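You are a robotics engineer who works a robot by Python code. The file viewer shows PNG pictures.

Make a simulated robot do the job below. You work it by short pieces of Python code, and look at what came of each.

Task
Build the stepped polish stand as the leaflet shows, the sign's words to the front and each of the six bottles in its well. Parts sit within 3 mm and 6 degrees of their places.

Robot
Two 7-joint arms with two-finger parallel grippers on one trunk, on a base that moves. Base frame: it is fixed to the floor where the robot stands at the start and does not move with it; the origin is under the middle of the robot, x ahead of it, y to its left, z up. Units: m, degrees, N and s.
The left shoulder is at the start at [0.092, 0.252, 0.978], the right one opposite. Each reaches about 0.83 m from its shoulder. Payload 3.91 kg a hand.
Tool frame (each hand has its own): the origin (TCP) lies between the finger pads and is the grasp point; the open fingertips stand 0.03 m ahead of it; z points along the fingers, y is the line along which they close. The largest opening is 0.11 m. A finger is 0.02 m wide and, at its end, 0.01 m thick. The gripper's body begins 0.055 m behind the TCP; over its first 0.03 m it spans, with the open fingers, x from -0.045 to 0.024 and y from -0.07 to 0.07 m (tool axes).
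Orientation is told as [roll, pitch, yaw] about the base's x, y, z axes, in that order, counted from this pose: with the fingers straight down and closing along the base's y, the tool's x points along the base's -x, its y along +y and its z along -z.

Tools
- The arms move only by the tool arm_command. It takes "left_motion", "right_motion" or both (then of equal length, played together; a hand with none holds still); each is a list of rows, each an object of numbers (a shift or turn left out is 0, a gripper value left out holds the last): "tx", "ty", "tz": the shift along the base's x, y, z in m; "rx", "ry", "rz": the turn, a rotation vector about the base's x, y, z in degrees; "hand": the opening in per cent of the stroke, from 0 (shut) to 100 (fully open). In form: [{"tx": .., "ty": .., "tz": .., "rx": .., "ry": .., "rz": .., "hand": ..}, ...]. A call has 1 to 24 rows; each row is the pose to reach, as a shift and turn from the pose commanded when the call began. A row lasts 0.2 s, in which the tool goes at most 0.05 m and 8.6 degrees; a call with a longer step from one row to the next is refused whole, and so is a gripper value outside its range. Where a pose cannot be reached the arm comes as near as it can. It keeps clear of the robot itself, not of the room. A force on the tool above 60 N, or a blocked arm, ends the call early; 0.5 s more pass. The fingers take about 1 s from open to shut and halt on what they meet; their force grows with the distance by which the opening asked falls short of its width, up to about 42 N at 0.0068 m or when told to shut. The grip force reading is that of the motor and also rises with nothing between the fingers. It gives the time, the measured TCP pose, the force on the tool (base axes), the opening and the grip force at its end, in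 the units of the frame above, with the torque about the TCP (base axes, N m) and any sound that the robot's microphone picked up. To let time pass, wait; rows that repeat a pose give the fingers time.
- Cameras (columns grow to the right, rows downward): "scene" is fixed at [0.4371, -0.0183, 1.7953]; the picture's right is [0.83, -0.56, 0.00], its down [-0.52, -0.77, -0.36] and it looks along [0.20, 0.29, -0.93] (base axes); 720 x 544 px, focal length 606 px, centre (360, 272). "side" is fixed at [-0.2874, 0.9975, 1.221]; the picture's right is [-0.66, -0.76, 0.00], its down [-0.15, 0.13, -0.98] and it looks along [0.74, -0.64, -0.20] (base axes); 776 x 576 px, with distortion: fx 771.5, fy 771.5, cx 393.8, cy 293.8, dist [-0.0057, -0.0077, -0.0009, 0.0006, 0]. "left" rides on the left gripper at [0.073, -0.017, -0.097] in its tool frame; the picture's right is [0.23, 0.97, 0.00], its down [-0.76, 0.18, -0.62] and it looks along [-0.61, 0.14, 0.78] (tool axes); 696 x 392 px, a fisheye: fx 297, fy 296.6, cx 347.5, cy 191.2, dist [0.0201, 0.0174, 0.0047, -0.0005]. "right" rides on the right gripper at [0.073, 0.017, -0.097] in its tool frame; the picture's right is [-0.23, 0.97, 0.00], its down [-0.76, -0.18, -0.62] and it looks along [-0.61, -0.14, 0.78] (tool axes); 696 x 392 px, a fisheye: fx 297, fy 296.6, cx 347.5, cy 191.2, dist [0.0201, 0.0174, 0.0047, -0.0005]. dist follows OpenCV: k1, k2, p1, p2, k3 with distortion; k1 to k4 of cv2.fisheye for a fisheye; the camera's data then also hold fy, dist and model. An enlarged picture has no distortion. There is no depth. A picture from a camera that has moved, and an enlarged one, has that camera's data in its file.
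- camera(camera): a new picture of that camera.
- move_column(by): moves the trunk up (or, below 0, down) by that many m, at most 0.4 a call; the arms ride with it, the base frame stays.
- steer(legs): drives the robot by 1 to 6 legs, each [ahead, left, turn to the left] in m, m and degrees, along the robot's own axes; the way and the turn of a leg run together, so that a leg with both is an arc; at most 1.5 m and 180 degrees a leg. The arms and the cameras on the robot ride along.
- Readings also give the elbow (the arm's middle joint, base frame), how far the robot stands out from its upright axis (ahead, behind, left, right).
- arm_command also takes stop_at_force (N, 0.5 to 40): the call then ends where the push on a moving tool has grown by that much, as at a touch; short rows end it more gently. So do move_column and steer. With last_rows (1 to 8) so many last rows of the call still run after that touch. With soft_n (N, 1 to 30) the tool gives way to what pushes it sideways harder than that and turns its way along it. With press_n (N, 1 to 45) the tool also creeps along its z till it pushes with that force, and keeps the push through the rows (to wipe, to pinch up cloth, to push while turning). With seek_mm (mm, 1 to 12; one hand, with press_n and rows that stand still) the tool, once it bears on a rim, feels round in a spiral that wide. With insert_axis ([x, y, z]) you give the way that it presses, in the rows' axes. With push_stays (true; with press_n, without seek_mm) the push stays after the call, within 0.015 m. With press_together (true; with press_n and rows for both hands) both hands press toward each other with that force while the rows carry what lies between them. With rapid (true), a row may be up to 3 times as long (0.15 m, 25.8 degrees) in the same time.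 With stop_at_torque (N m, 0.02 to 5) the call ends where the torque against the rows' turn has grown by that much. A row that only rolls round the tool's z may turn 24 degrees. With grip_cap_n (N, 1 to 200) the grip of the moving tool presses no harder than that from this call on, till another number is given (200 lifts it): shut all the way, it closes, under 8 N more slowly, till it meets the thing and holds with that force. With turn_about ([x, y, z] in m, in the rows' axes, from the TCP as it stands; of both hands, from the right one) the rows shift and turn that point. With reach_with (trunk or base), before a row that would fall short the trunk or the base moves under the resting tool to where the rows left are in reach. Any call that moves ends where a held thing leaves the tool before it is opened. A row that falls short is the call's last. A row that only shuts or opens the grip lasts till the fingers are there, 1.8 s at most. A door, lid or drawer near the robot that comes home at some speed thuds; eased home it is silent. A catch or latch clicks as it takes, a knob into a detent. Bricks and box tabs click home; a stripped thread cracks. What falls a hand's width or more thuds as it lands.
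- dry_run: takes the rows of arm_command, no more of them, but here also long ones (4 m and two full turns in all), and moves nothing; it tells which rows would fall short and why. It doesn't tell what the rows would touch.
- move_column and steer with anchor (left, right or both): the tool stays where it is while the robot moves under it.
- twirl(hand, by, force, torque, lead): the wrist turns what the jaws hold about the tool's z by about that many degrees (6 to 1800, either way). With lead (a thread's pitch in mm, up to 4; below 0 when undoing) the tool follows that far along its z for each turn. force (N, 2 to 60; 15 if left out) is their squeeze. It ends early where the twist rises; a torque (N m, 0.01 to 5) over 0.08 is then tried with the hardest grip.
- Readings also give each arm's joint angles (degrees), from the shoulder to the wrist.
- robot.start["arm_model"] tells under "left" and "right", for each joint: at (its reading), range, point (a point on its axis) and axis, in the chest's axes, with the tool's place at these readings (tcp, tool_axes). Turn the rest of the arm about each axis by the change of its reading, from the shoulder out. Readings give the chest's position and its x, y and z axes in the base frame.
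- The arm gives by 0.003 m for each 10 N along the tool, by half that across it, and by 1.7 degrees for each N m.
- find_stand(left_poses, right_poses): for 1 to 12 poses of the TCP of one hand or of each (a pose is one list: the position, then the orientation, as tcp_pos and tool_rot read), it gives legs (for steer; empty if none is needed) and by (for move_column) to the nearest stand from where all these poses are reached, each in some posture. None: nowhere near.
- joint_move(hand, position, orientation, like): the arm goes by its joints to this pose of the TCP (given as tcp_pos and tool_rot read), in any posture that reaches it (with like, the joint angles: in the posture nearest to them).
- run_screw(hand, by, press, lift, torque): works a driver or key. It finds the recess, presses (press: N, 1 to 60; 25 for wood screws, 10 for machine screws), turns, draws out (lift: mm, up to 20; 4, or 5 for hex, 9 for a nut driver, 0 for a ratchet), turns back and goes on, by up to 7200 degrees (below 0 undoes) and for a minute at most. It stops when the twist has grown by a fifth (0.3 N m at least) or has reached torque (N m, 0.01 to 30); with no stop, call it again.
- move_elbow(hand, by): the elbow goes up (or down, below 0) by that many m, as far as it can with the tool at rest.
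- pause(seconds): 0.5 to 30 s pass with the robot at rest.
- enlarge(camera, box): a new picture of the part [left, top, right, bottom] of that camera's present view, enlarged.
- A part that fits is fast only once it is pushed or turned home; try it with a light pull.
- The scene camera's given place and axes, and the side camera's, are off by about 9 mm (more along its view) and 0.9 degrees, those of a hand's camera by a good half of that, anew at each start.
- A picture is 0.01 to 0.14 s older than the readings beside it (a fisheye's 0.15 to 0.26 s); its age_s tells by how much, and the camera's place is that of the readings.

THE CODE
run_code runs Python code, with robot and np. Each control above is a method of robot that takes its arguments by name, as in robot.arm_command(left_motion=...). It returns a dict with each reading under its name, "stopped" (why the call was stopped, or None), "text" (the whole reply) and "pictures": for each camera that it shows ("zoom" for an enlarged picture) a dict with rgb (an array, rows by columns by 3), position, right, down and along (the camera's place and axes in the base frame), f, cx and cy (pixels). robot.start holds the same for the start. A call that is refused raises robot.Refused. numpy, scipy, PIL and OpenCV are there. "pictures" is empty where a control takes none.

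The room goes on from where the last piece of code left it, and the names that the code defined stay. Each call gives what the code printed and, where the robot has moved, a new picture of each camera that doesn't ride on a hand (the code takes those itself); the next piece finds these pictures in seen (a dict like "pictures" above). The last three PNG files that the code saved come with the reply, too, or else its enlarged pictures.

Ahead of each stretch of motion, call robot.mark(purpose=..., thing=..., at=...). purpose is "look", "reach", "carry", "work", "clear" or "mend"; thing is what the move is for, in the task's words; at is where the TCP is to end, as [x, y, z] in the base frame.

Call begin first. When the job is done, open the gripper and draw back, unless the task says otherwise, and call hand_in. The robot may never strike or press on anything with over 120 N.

Request:
begin()

```text
The code runs in /workdir/runs/start0.
t: 0.0
left_tcp_pos: [0.4832, 0.3042, 1.0793]
left_tool_rot: [0.0, 0.0, 0.0]
left_force: [0.3, -0.3, -0.5]
left_torque: [0.01, -0.01, 0.03]
left_gripper_width: 0.1099
left_finger_force: 0.1
left_joint angles: [9.8, 137.0, 50.3, 91.2, 131.5, -99.3, 35.9]
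left_elbow: [0.2297, 0.4633, 1.1992]
right_tcp_pos: [0.3606, -0.0526, 1.0834]
right_tool_rot: [0.1, 0.0, -0.2]
right_force: [0.1, 0.5, -0.1]
right_torque: [-0.01, 0.01, -0.01]
right_gripper_width: 0.1101
right_finger_force: 0.0
right_joint angles: [151.9, 17.2, -62.6, 102.8, -55.7, 115.2, -80.4]
right_elbow: [0.3844, -0.3231, 1.1274]
trunk travel left (down, up): [-0.236, 0.278]
robot x, y, heading: [-0.0039, -0.0057, 0.3]
stands out: [0.536, 0.322, 0.543, 0.392]
chest position: [0.0759, 0.0005, 0.9888]
chest axes: [[0.7992, 0.0, -0.6011], [0.0, 1.0, 0.0], [0.6011, 0.0, 0.7992]]
at 0 s; pictures: scene, side
```

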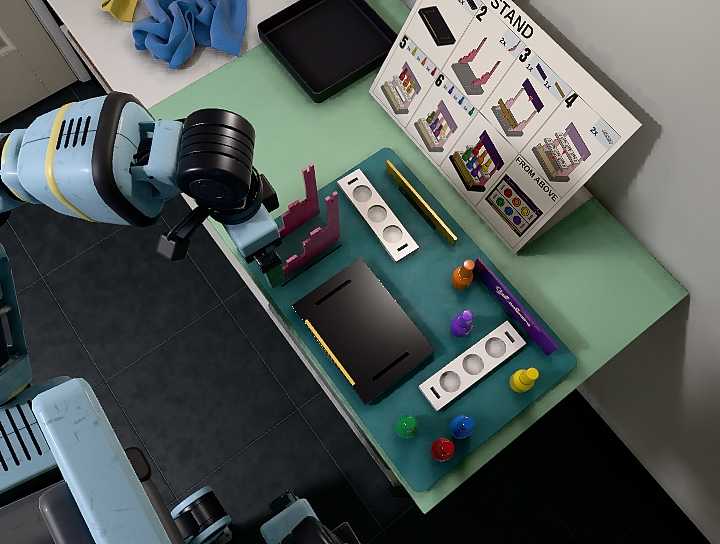

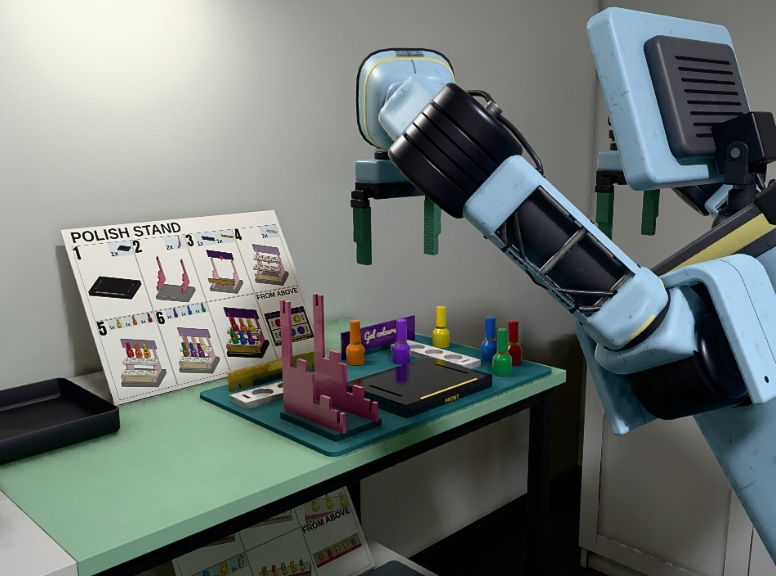

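```python
from PIL import Image
import os
def save(p,name):
    Image.fromarray(p['rgb']).save(name)
r=robot.enlarge(camera='side',box=[55,200,325,410]); save(r['pictures']['zoom'],'a.png'); print(r['text']); print({k:v for k,v in r['pictures']['zoom'].items() if k!='rgb'}, r['pictures']['zoom']['rgb'].shape)
r=robot.enlarge(camera='scene',box=[360,0,650,260]); save(r['pictures']['zoom'],'b.png')
r=robot.enlarge(camera='side',box=[190,270,570,470]); save(r['pictures']['zoom'],'c.png')
print(robot.start.keys())
print(robot.start['arm_model'])
```

```text
2.74 times; it has an f, cx and cy of its own
{'position': array([-0.2874,  0.9975,  1.221 ]), 'right': array([-0.6551, -0.7555,  0.    ]), 'down': array([-0.1545,  0.1339, -0.9789]), 'along': array([ 0.7396, -0.6413, -0.2045]), 'f': 2115.6, 'cx': 948.0, 'cy': 257.3, 'age_s': 0.029} (577, 776, 3)
dict_keys(['stopped', 'text', 't', 'left_tcp_pos', 'left_tool_rot', 'left_force', 'left_torque', 'left_gripper_width', 'left_finger_force', 'left_joint angles', 'left_elbow', 'right_tcp_pos', 'right_tool_rot', 'right_force', 'right_torque', 'right_gripper_width', 'right_finger_force', 'right_joint angles', 'right_elbow', 'trunk travel left (down, up)', 'robot x, y, heading', 'stands out', 'chest position', 'chest axes', 'pictures', 'arm_model'])
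{'left': {'at': [9.8, 136.98, 50.34, 91.23, 131.5, -99.31, 35.87], 'range': [[-66.0, 170.0], [-23.0, 147.0], [-147.0, 147.0], [2.0, 144.0], [-164.0, 164.0], [-115.0, 115.0], [-172.0, 172.0]], 'point': [[0.02, 0.182, 0.0], [0.02, 0.252, 0.0], [0.0076, 0.3201, 0.0719], [-0.0052, 0.4622, 0.2585], [0.0447, 0.4255, 0.3406], [0.1579, 0.3049, 0.4681], [0.191, 0.3049, 0.4242]], 'axis': [[0.0, -1.0, 0.0], [0.9854, 0.0, 0.1702], [0.1244, -0.6823, -0.7204], [0.8327, 0.4666, -0.2981], [-0.5421, 0.5773, -0.6106], [-0.4673, -0.811, -0.352], [-0.6016, -0.0001, 0.7988]], 'slides': [False, False, False, False, False, False, False], 'tcp': [0.2722, 0.3049, 0.3163], 'tool_axes': [[-0.7988, -0.0011, -0.6016], [-0.001, 1.0, -0.0005], [0.6016, 0.0001, -0.7988]]}, 'right': {'at': [151.94, 17.16, -62.56, 102.77, -55.69, 115.16, -80.41], 'range': [[-66.0, 170.0], [-23.0, 147.0], [-147.0, 147.0], [2.0, 144.0], [-164.0, 164.0], [-115.0, 115.0], [-172.0, 172.0]], 'point': [[0.02, -0.182, 0.0], [0.02, -0.252, 0.0], [0.0649, -0.2815, 0.0842], [0.1611, -0.3247, 0.2941], [0.1354, -0.24, 0.3463], [0.0568, -0.0537, 0.3986], [0.0899, -0.0536, 0.3546]], 'axis': [[0.0, -1.0, 0.0], [0.8825, 0.0, -0.4703], [0.4494, -0.295, 0.8432], [-0.8471, -0.4404, 0.2974], [-0.3759, 0.8922, 0.2503], [-0.7878, -0.1655, -0.5933], [0.6015, 0.0011, -0.7989]], 'slides': [False, False, False, False, False, False, False], 'tcp': [0.1711, -0.0535, 0.2468], 'tool_axes': [[-0.7989, 0.0011, -0.6015], [0.0002, 1.0, 0.0015], [0.6015, 0.0011, -0.7989]]}}
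at 0 s; pictures: a.png, b.png, c.png
```

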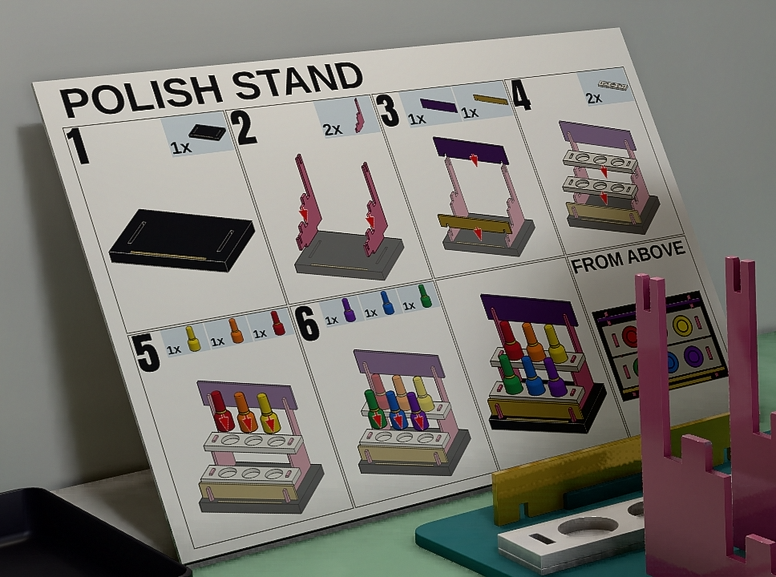

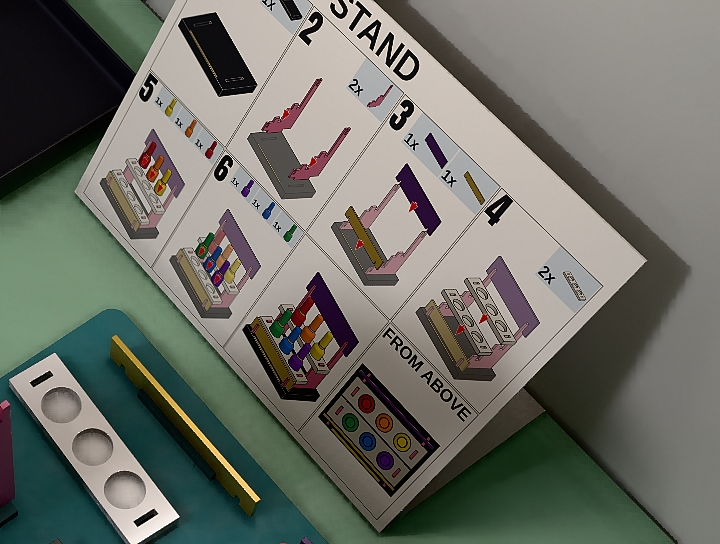

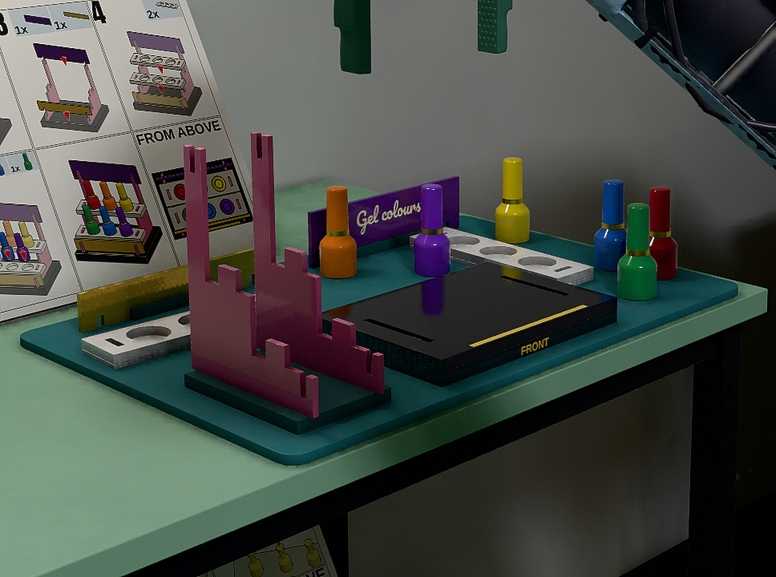

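```python
def zoom(cam,box,name=None):
    r=robot.enlarge(camera=cam,box=box); p=r['pictures']['zoom']
    if name: save(p,name)
    return p
zoom('side',[125,225,245,315],'a.png');
zoom('side',[205,215,325,305],'b.png');
zoom('side',[205,280,325,370],'c.png');
```

```text
at 0 s; pictures: a.png, b.png, c.png
```

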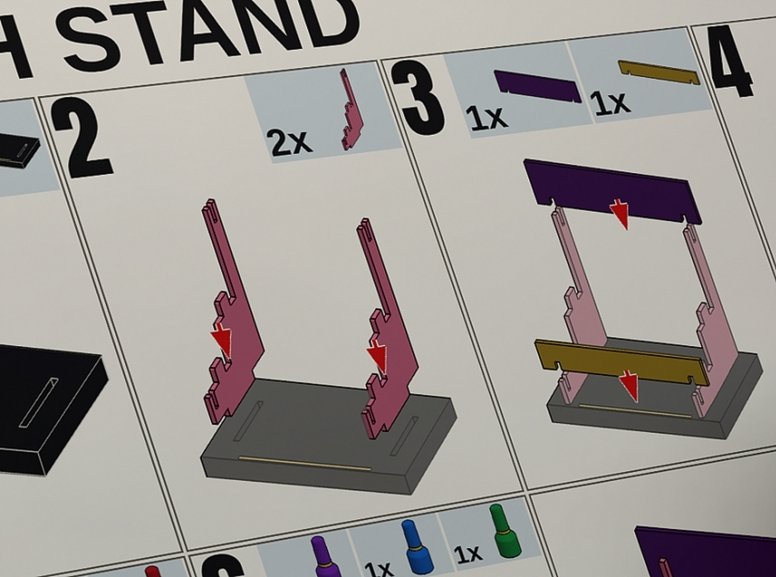

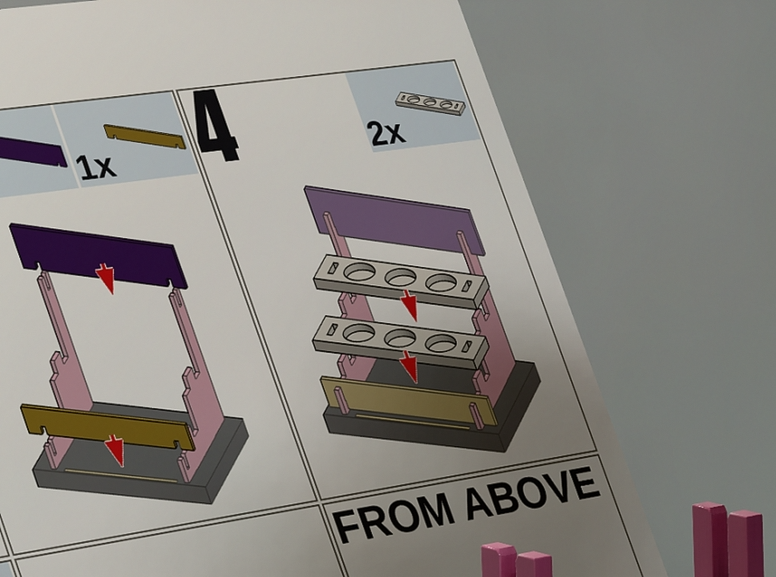

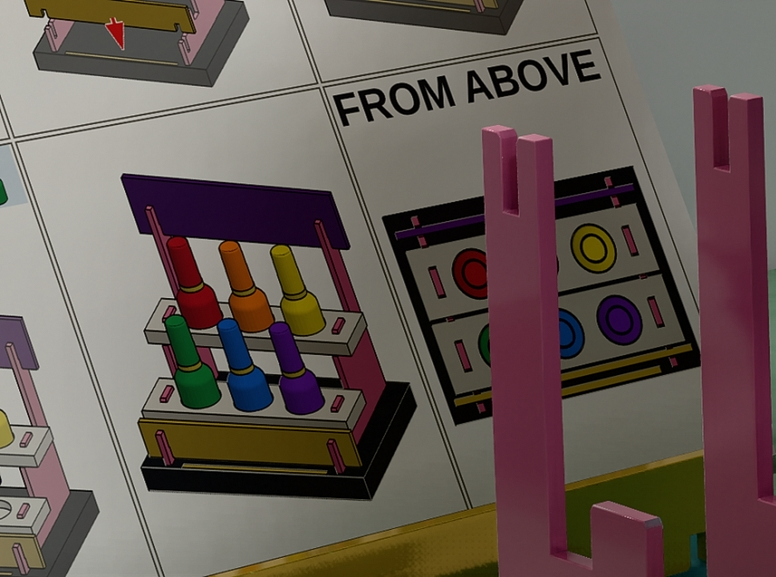

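```python
zoom('scene',[440,130,580,245],'a.png');
zoom('scene',[480,50,620,190],'b.png');
zoom('side',[85,300,225,400],'c.png');
```

```text
at 0 s; pictures: a.png, b.png, c.png
```

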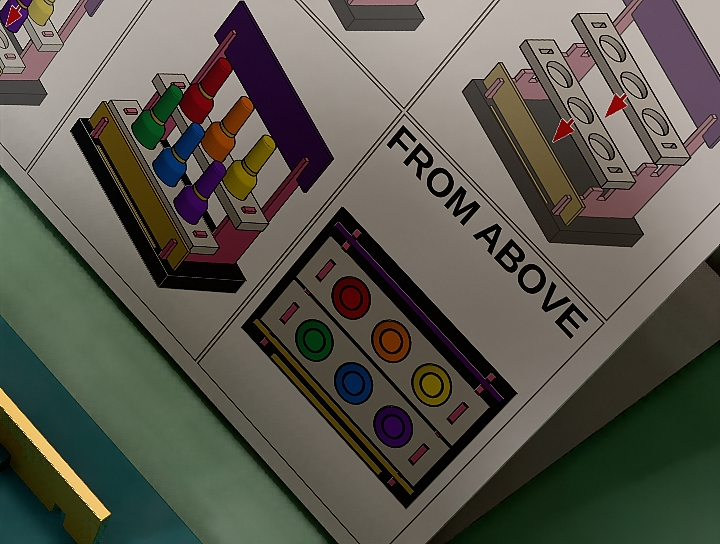

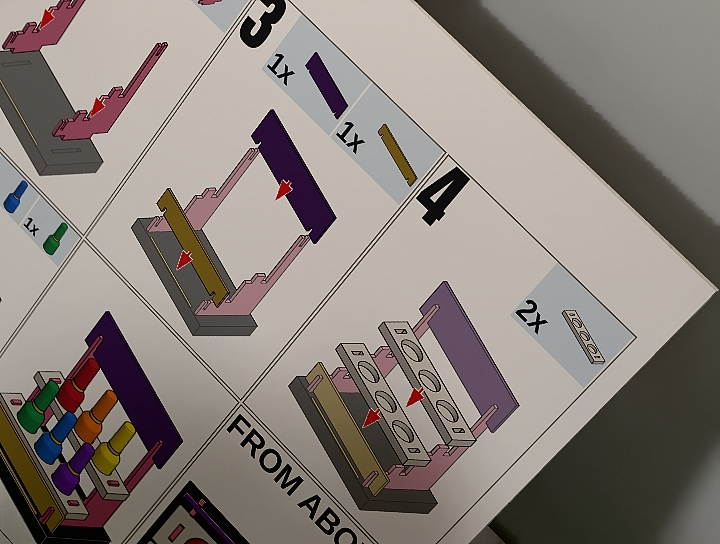

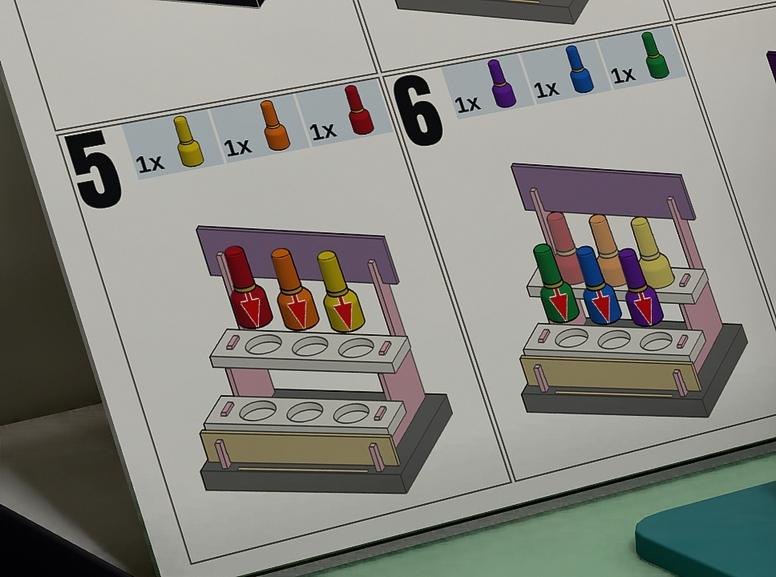

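```python
Z={}
Z['s_sides']=zoom('scene',[235,150,395,300],'a.png');
Z['s_base']=zoom('scene',[275,245,455,415],'b.png');
Z['s_right']=zoom('scene',[385,240,585,475],'c.png');
```

```text
at 0 s; pictures: a.png, b.png, c.png
```

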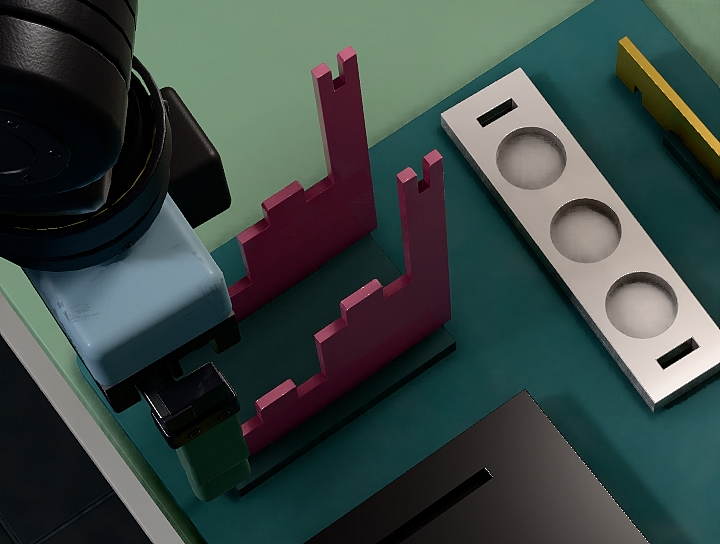

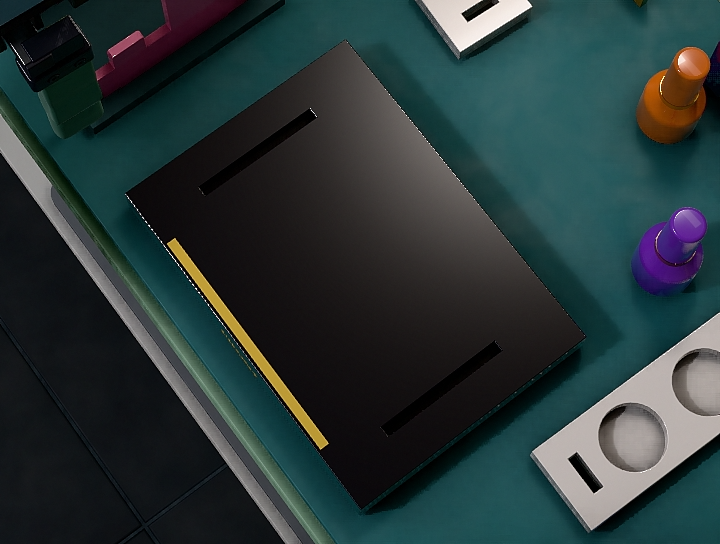

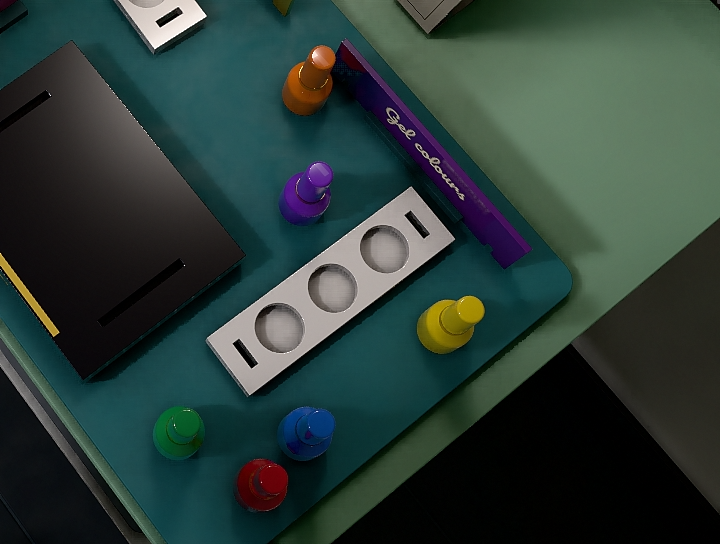

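```python
r=robot.camera(camera='left'); pl=r['pictures']['left']; save(pl,'a.png'); print({k:v for k,v in pl.items() if k!='rgb'})
r=robot.camera(camera='right'); pr=r['pictures']['right']; save(pr,'b.png'); print({k:v for k,v in pr.items() if k!='rgb'})
print(r.keys())
for c in ['scene','side']:
    print({k:v for k,v in robot.start['pictures'][c].items() if k!='rgb'})
print({k:v for k,v in Z['s_base'].items() if k!='rgb'})
print([m for m in dir(robot) if not m.startswith('_')])
```

```text
{'position': array([0.4112, 0.2873, 1.1761]), 'right': array([-0.2296,  0.9733,  0.    ]), 'down': array([0.761 , 0.1795, 0.6234]), 'along': array([ 0.6067,  0.1432, -0.782 ]), 'f': 297.0, 'cx': 347.5, 'cy': 191.2, 'fy': 296.6, 'dist': array([ 0.0201,  0.0174,  0.0047, -0.0005]), 'model': 'fisheye', 'age_s': 0.186}
{'position': array([ 0.2895, -0.0356,  1.1814]), 'right': array([ 0.2278,  0.9737, -0.0011]), 'down': array([ 0.7616, -0.1775,  0.6233]), 'along': array([ 0.6066, -0.1428, -0.782 ]), 'f': 297.0, 'cx': 347.5, 'cy': 191.2, 'fy': 296.6, 'dist': array([ 0.0201,  0.0174,  0.0047, -0.0005]), 'model': 'fisheye', 'age_s': 0.183}
dict_keys(['stopped', 'text', 'taken', 'pictures'])
{'position': array([ 0.4371, -0.0183,  1.7953]), 'right': array([ 0.8277, -0.5611,  0.    ]), 'down': array([-0.5244, -0.7735, -0.3559]), 'along': array([ 0.1997,  0.2946, -0.9345]), 'f': 606.0, 'cx': 360.0, 'cy': 272.0, 'age_s': 0.053}
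{'position': array([-0.2874,  0.9975,  1.221 ]), 'right': array([-0.6551, -0.7555,  0.    ]), 'down': array([-0.1545,  0.1339, -0.9789]), 'along': array([ 0.7396, -0.6413, -0.2045]), 'f': 771.5, 'cx': 393.8, 'cy': 293.8, 'fy': 771.5, 'dist': array([-0.0057, -0.0077, -0.0009,  0.0006,  0.    ]), 'model': 'radial', 'age_s': 0.029}
{'position': array([ 0.4371, -0.0183,  1.7953]), 'right': array([ 0.8277, -0.5611,  0.    ]), 'down': array([-0.5244, -0.7735, -0.3559]), 'along': array([ 0.1997,  0.2946, -0.9345]), 'f': 1939.3, 'cx': 344.0, 'cy': 86.4, 'age_s': 0.053}
['Refused', 'start']
at 0 s; pictures: a.png, b.png
```

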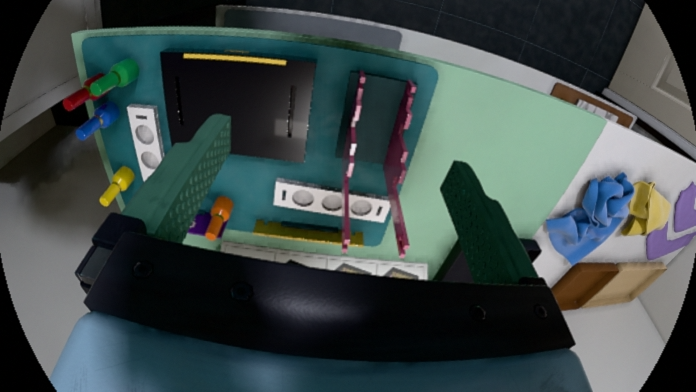

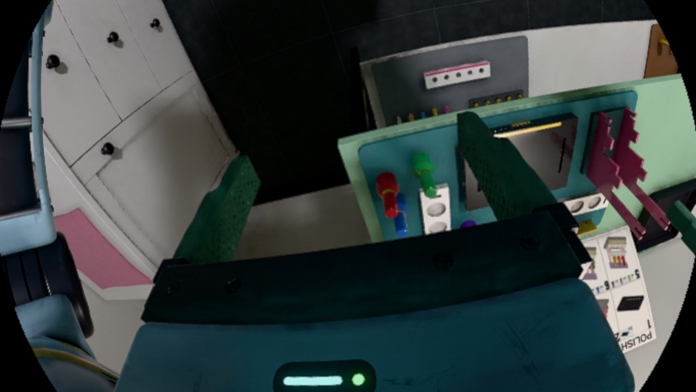

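```python
import cv2
from scipy.spatial.transform import Rotation as Rot
from scipy.optimize import least_squares
def Rm(p): return np.array([p['right'],p['down'],p['along']])
def ray(p,u,v):
    if p.get('model')=='fisheye':
        K=np.array([[p['f'],0,p['cx']],[0,p['fy'],p['cy']],[0,0,1]])
        x,y=cv2.fisheye.undistortPoints(np.array([[[u,v]]],float),K,np.array(p['dist']))[0,0]
    elif p.get('model')=='radial':
        K=np.array([[p['f'],0,p['cx']],[0,p['fy'],p['cy']],[0,0,1]])
        x,y=cv2.undistortPoints(np.array([[[u,v]]],float),K,np.array(p['dist']))[0,0]
    else:
        x=(u-p['cx'])/p['f']; y=(v-p['cy'])/p.get('fy',p['f'])
    d=Rm(p).T@np.array([x,y,1.]); return d/np.linalg.norm(d)
def onz(p,u,v,z):
    d=ray(p,u,v); o=np.array(p['position']); return o+d*(z-o[2])/d[2]
def tri(obs):
    A=np.zeros((3,3));b=np.zeros(3)
    for p,u,v in obs:
        d=ray(p,u,v);M=np.eye(3)-np.outer(d,d);A+=M;b+=M@np.array(p['position'])
    X=np.linalg.solve(A,b)
    return X,[np.linalg.norm(np.cross(ray(p,u,v),X-np.array(p['position']))) for p,u,v in obs]
np.set_printoptions(precision=4,suppress=True,linewidth=150)
Z['l_base']=zoom('left',[150,35,330,175],'a.png')
Z['l_sides']=zoom('left',[260,55,450,265],'b.png')
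Z['r_base']=zoom('right',[440,95,680,250],'c.png')
for k in ['l_base','l_sides','r_base']: print({k:v for k,v in Z[k].items() if k!='rgb'})
```

```text
{'position': array([0.4112, 0.2873, 1.1761]), 'right': array([-0.2296,  0.9733,  0.    ]), 'down': array([0.761 , 0.1795, 0.6234]), 'along': array([ 0.6067,  0.1432, -0.782 ]), 'f': 874.2, 'cx': 747.4, 'cy': 667.7, 'age_s': 0.186}
{'position': array([0.4112, 0.2873, 1.1761]), 'right': array([-0.2296,  0.9733,  0.    ]), 'down': array([0.761 , 0.1795, 0.6234]), 'along': array([ 0.6067,  0.1432, -0.782 ]), 'f': 897.4, 'cx': 321.0, 'cy': 459.3, 'age_s': 0.186}
{'position': array([ 0.2895, -0.0356,  1.1814]), 'right': array([ 0.2278,  0.9737, -0.0011]), 'down': array([ 0.7616, -0.1775,  0.6233]), 'along': array([ 0.6066, -0.1428, -0.782 ]), 'f': 441.7, 'cx': -142.2, 'cy': 397.3, 'age_s': 0.183}
at 0 s; pictures: a.png, b.png, c.png
```

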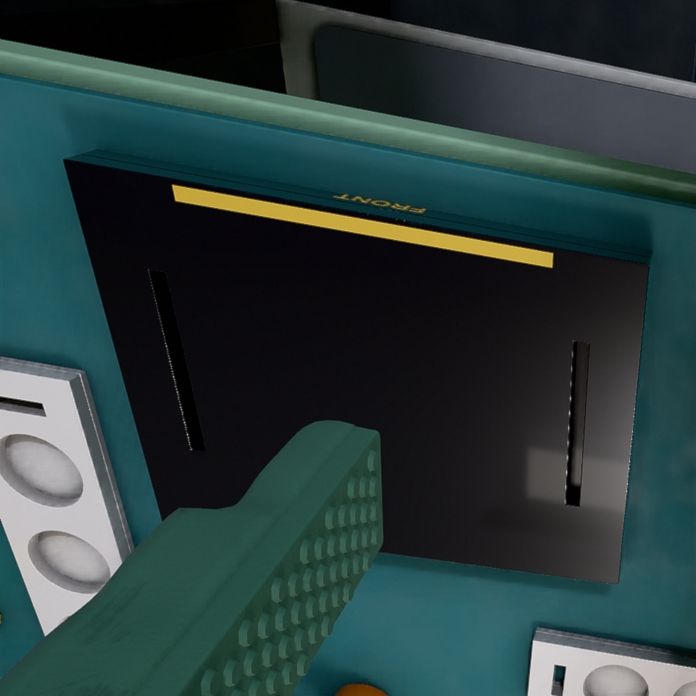

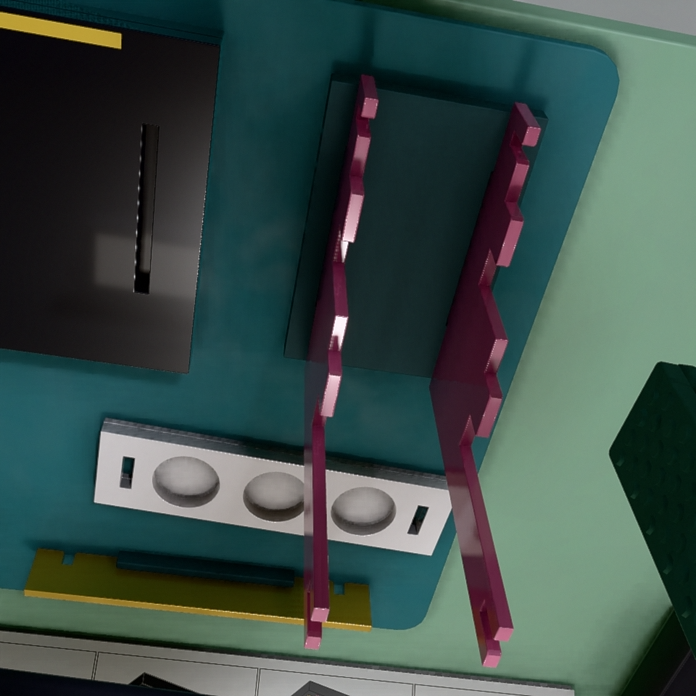

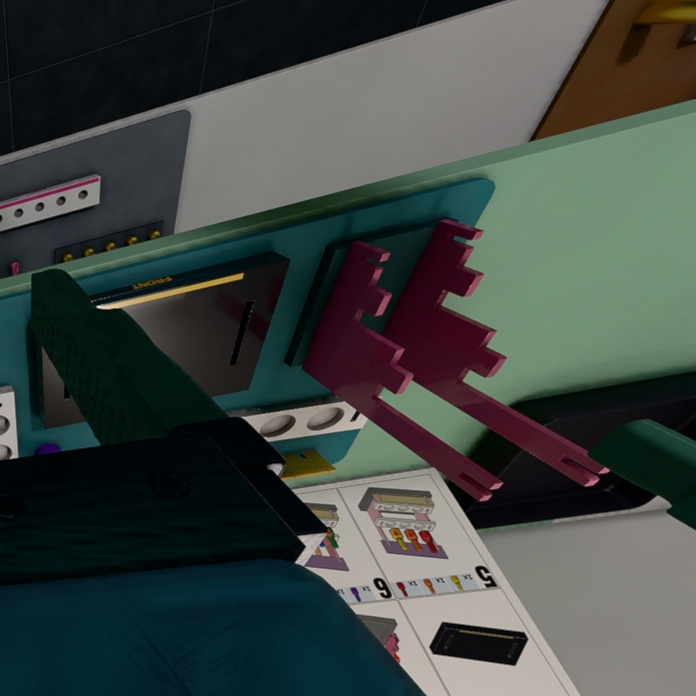

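```python
Z['d_sides']=zoom('side',[250,285,410,445],'a.png')
Z['d_base']=zoom('side',[345,330,505,430],'b.png')
Z['d_far']=zoom('side',[330,295,530,385],'c.png')
for nm,obs in {
 'strip L back':[(Z['s_base'],175,238),(Z['l_base'],553,268)],
 'strip R back':[(Z['s_base'],328,443),(Z['l_base'],175,200)],
 'base FL':[(Z['s_base'],126,194),(Z['l_base'],649,265)],
 'base FR':[(Z['s_base'],363,510),(Z['l_base'],64,160)],
 'base BL':[(Z['s_base'],346,41),(Z['l_base'],619,583)],
}.items(): print(nm,tri(obs))
```

```text
strip L back (array([0.5098, 0.2475, 0.8736]), [np.float64(0.011290471107555334), np.float64(0.011290471107555275)])
strip R back (array([0.518 , 0.1248, 0.865 ]), [np.float64(0.009273090550633013), np.float64(0.009273090550633006)])
base FL (array([0.5011, 0.2786, 0.8775]), [np.float64(0.011868937749776853), np.float64(0.011868937749776988)])
base FR (array([0.5147, 0.0901, 0.861 ]), [np.float64(0.008762849831245083), np.float64(0.008762849831244845)])
base BL (array([0.6464, 0.2905, 0.8438]), [np.float64(0.013980022054216177), np.float64(0.01398002205421618)])
at 0 s; pictures: a.png, b.png, c.png
```

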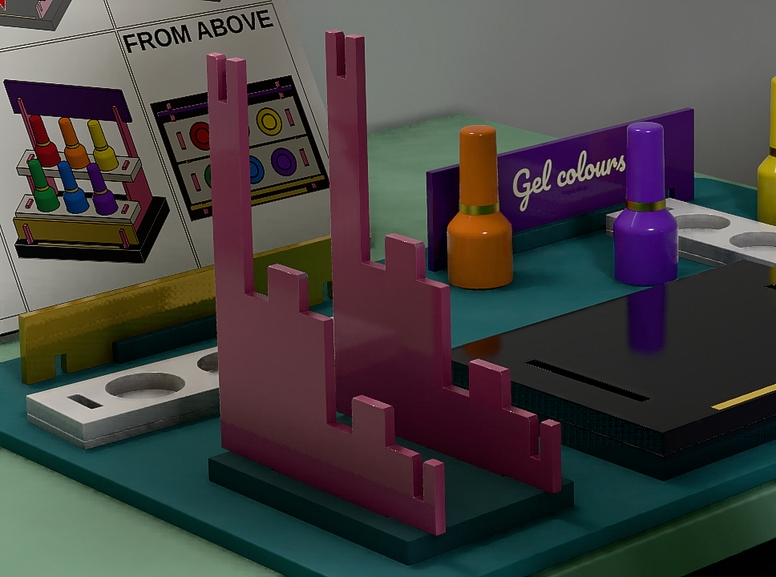

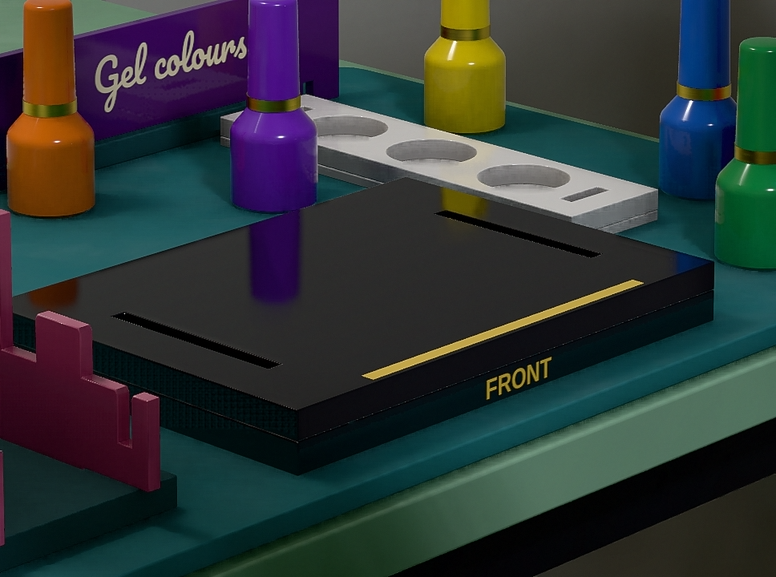

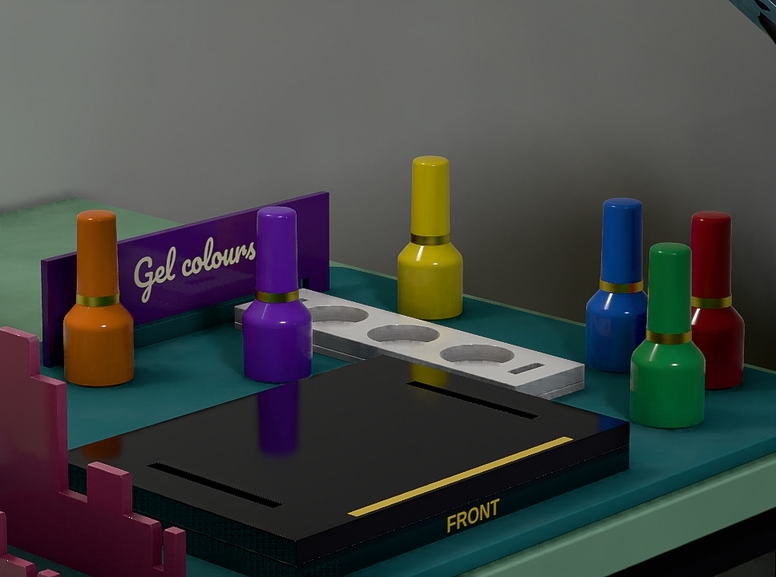

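```python
Z['d_lf']=zoom('side',[335,170,455,275],'a.png')
Z['d_rf']=zoom('side',[580,160,680,250],'b.png')
Z['s_lf']=zoom('scene',[215,200,315,300],'c.png')
```

```text
at 0 s; pictures: a.png, b.png, c.png
```

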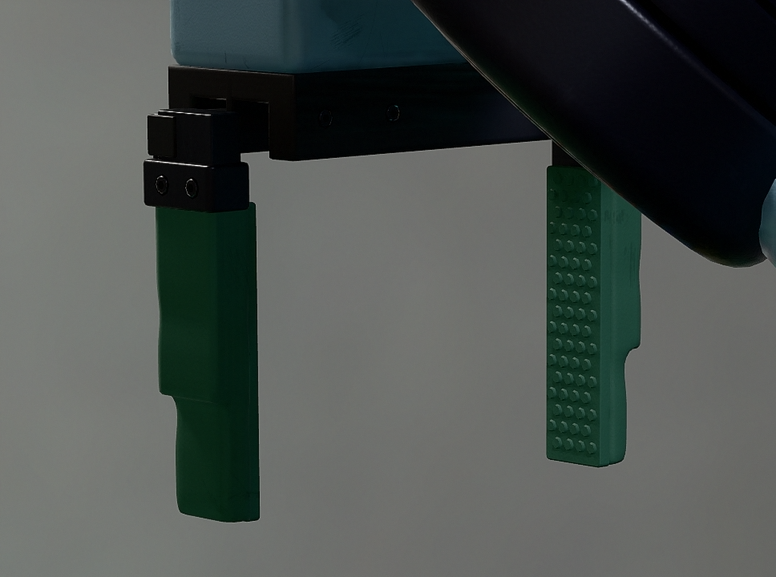

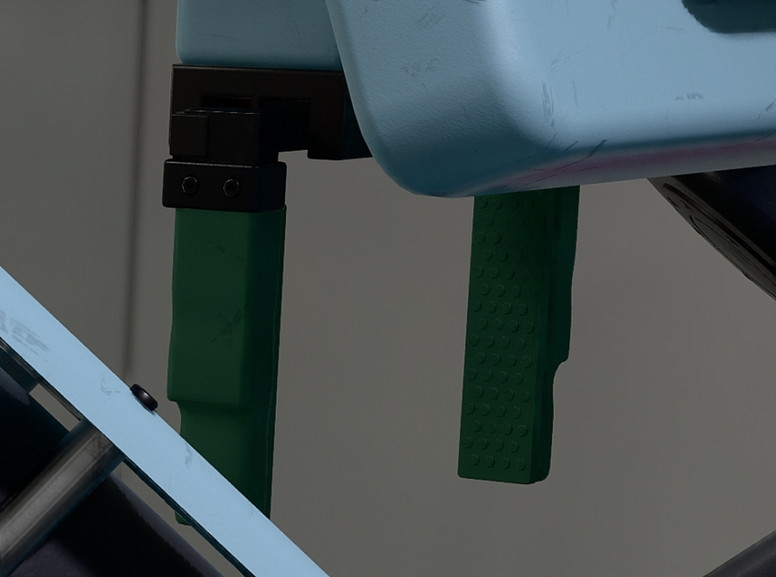

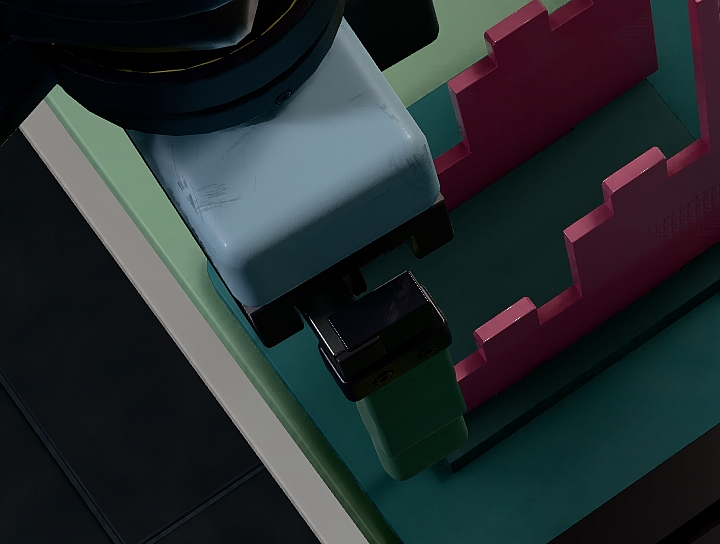

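```python
Z['l_f1']=zoom('left',[140,100,260,250],'a.png')
Z['l_f2']=zoom('left',[425,145,545,290],'b.png')
Z['r_bot']=zoom('right',[345,110,505,250],'c.png')
```

```text
at 0 s; pictures: a.png, b.png, c.png
```

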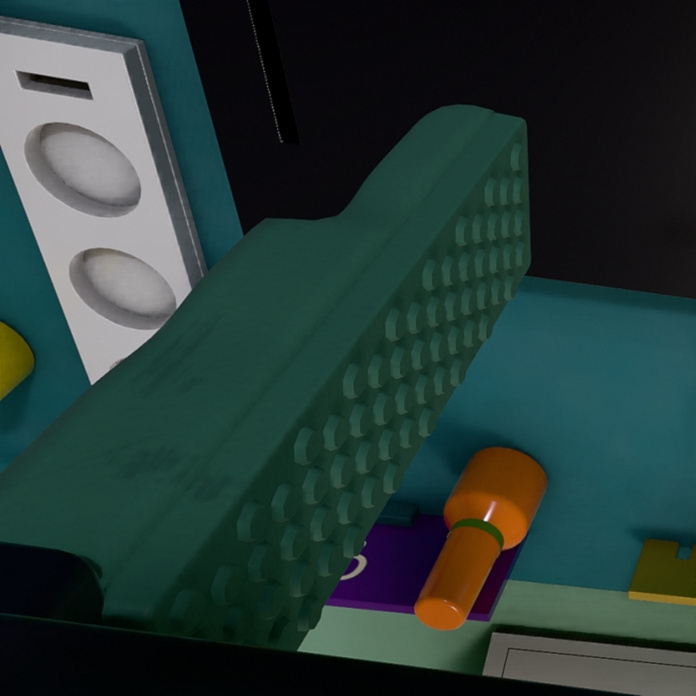

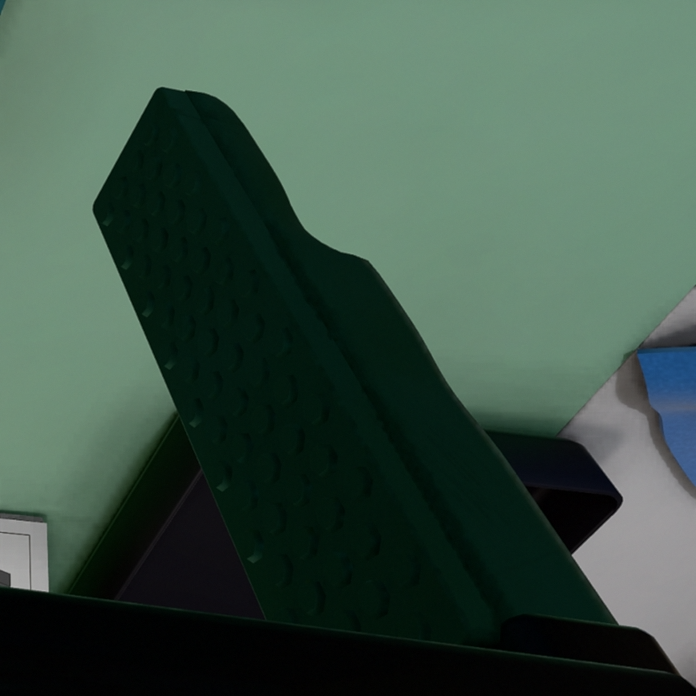

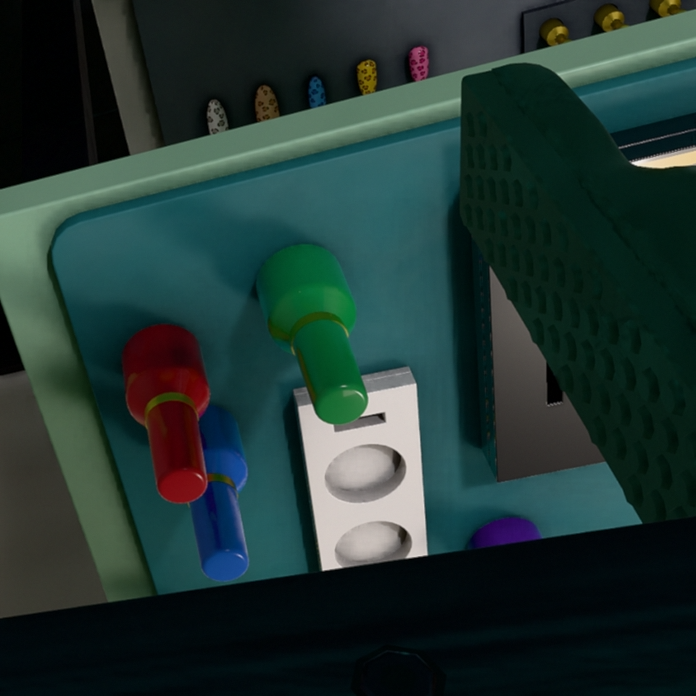

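```python
Z['r_f1']=zoom('right',[165,140,285,270],'a.png')
Z['l_bot']=zoom('left',[50,40,190,215],'b.png')
Z['s_rail']=zoom('scene',[325,145,475,275],'c.png')
```

```text
at 0 s; pictures: a.png, b.png, c.png
```

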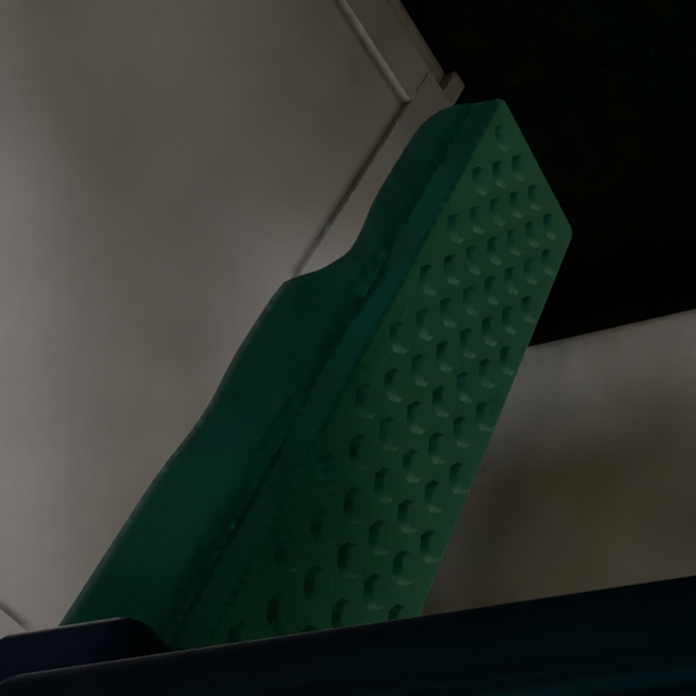

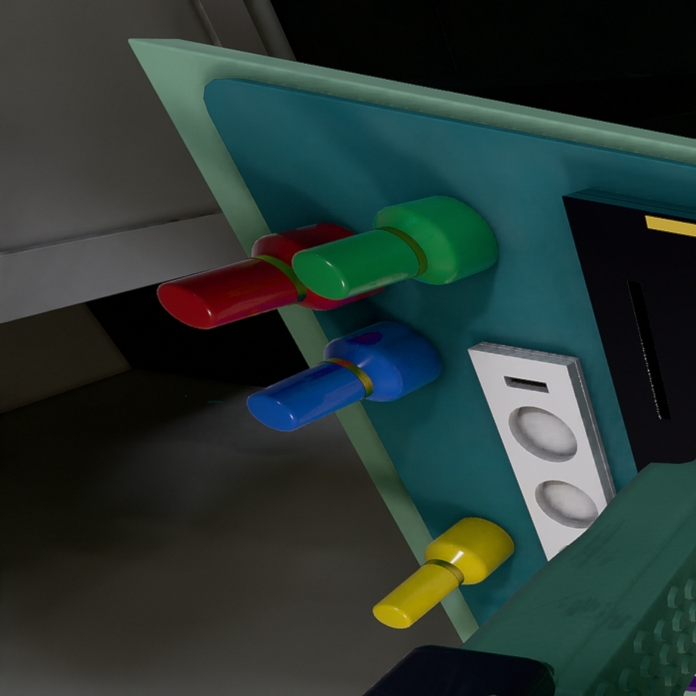

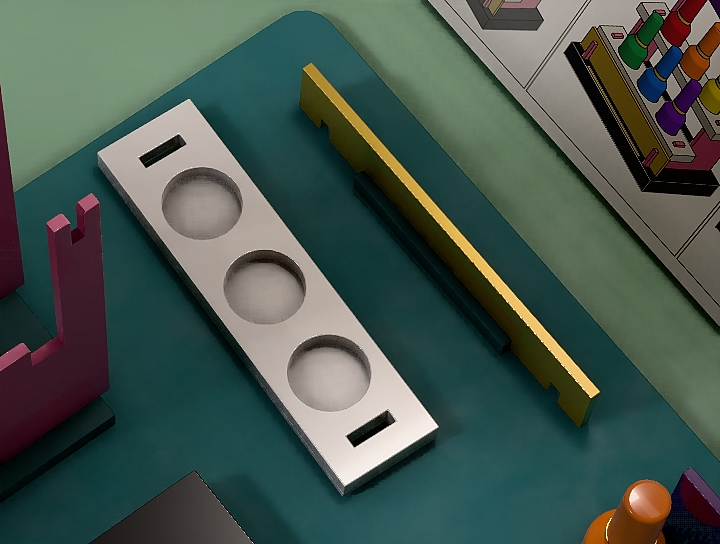

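```python
Z['s_sign']=zoom('scene',[435,245,575,400],'a.png')
Z['s_sh2']=zoom('scene',[385,340,515,470],'b.png')
Z['d_rail']=zoom('side',[215,335,325,420],'c.png')
```

```text
at 0 s; pictures: a.png, b.png, c.png
```

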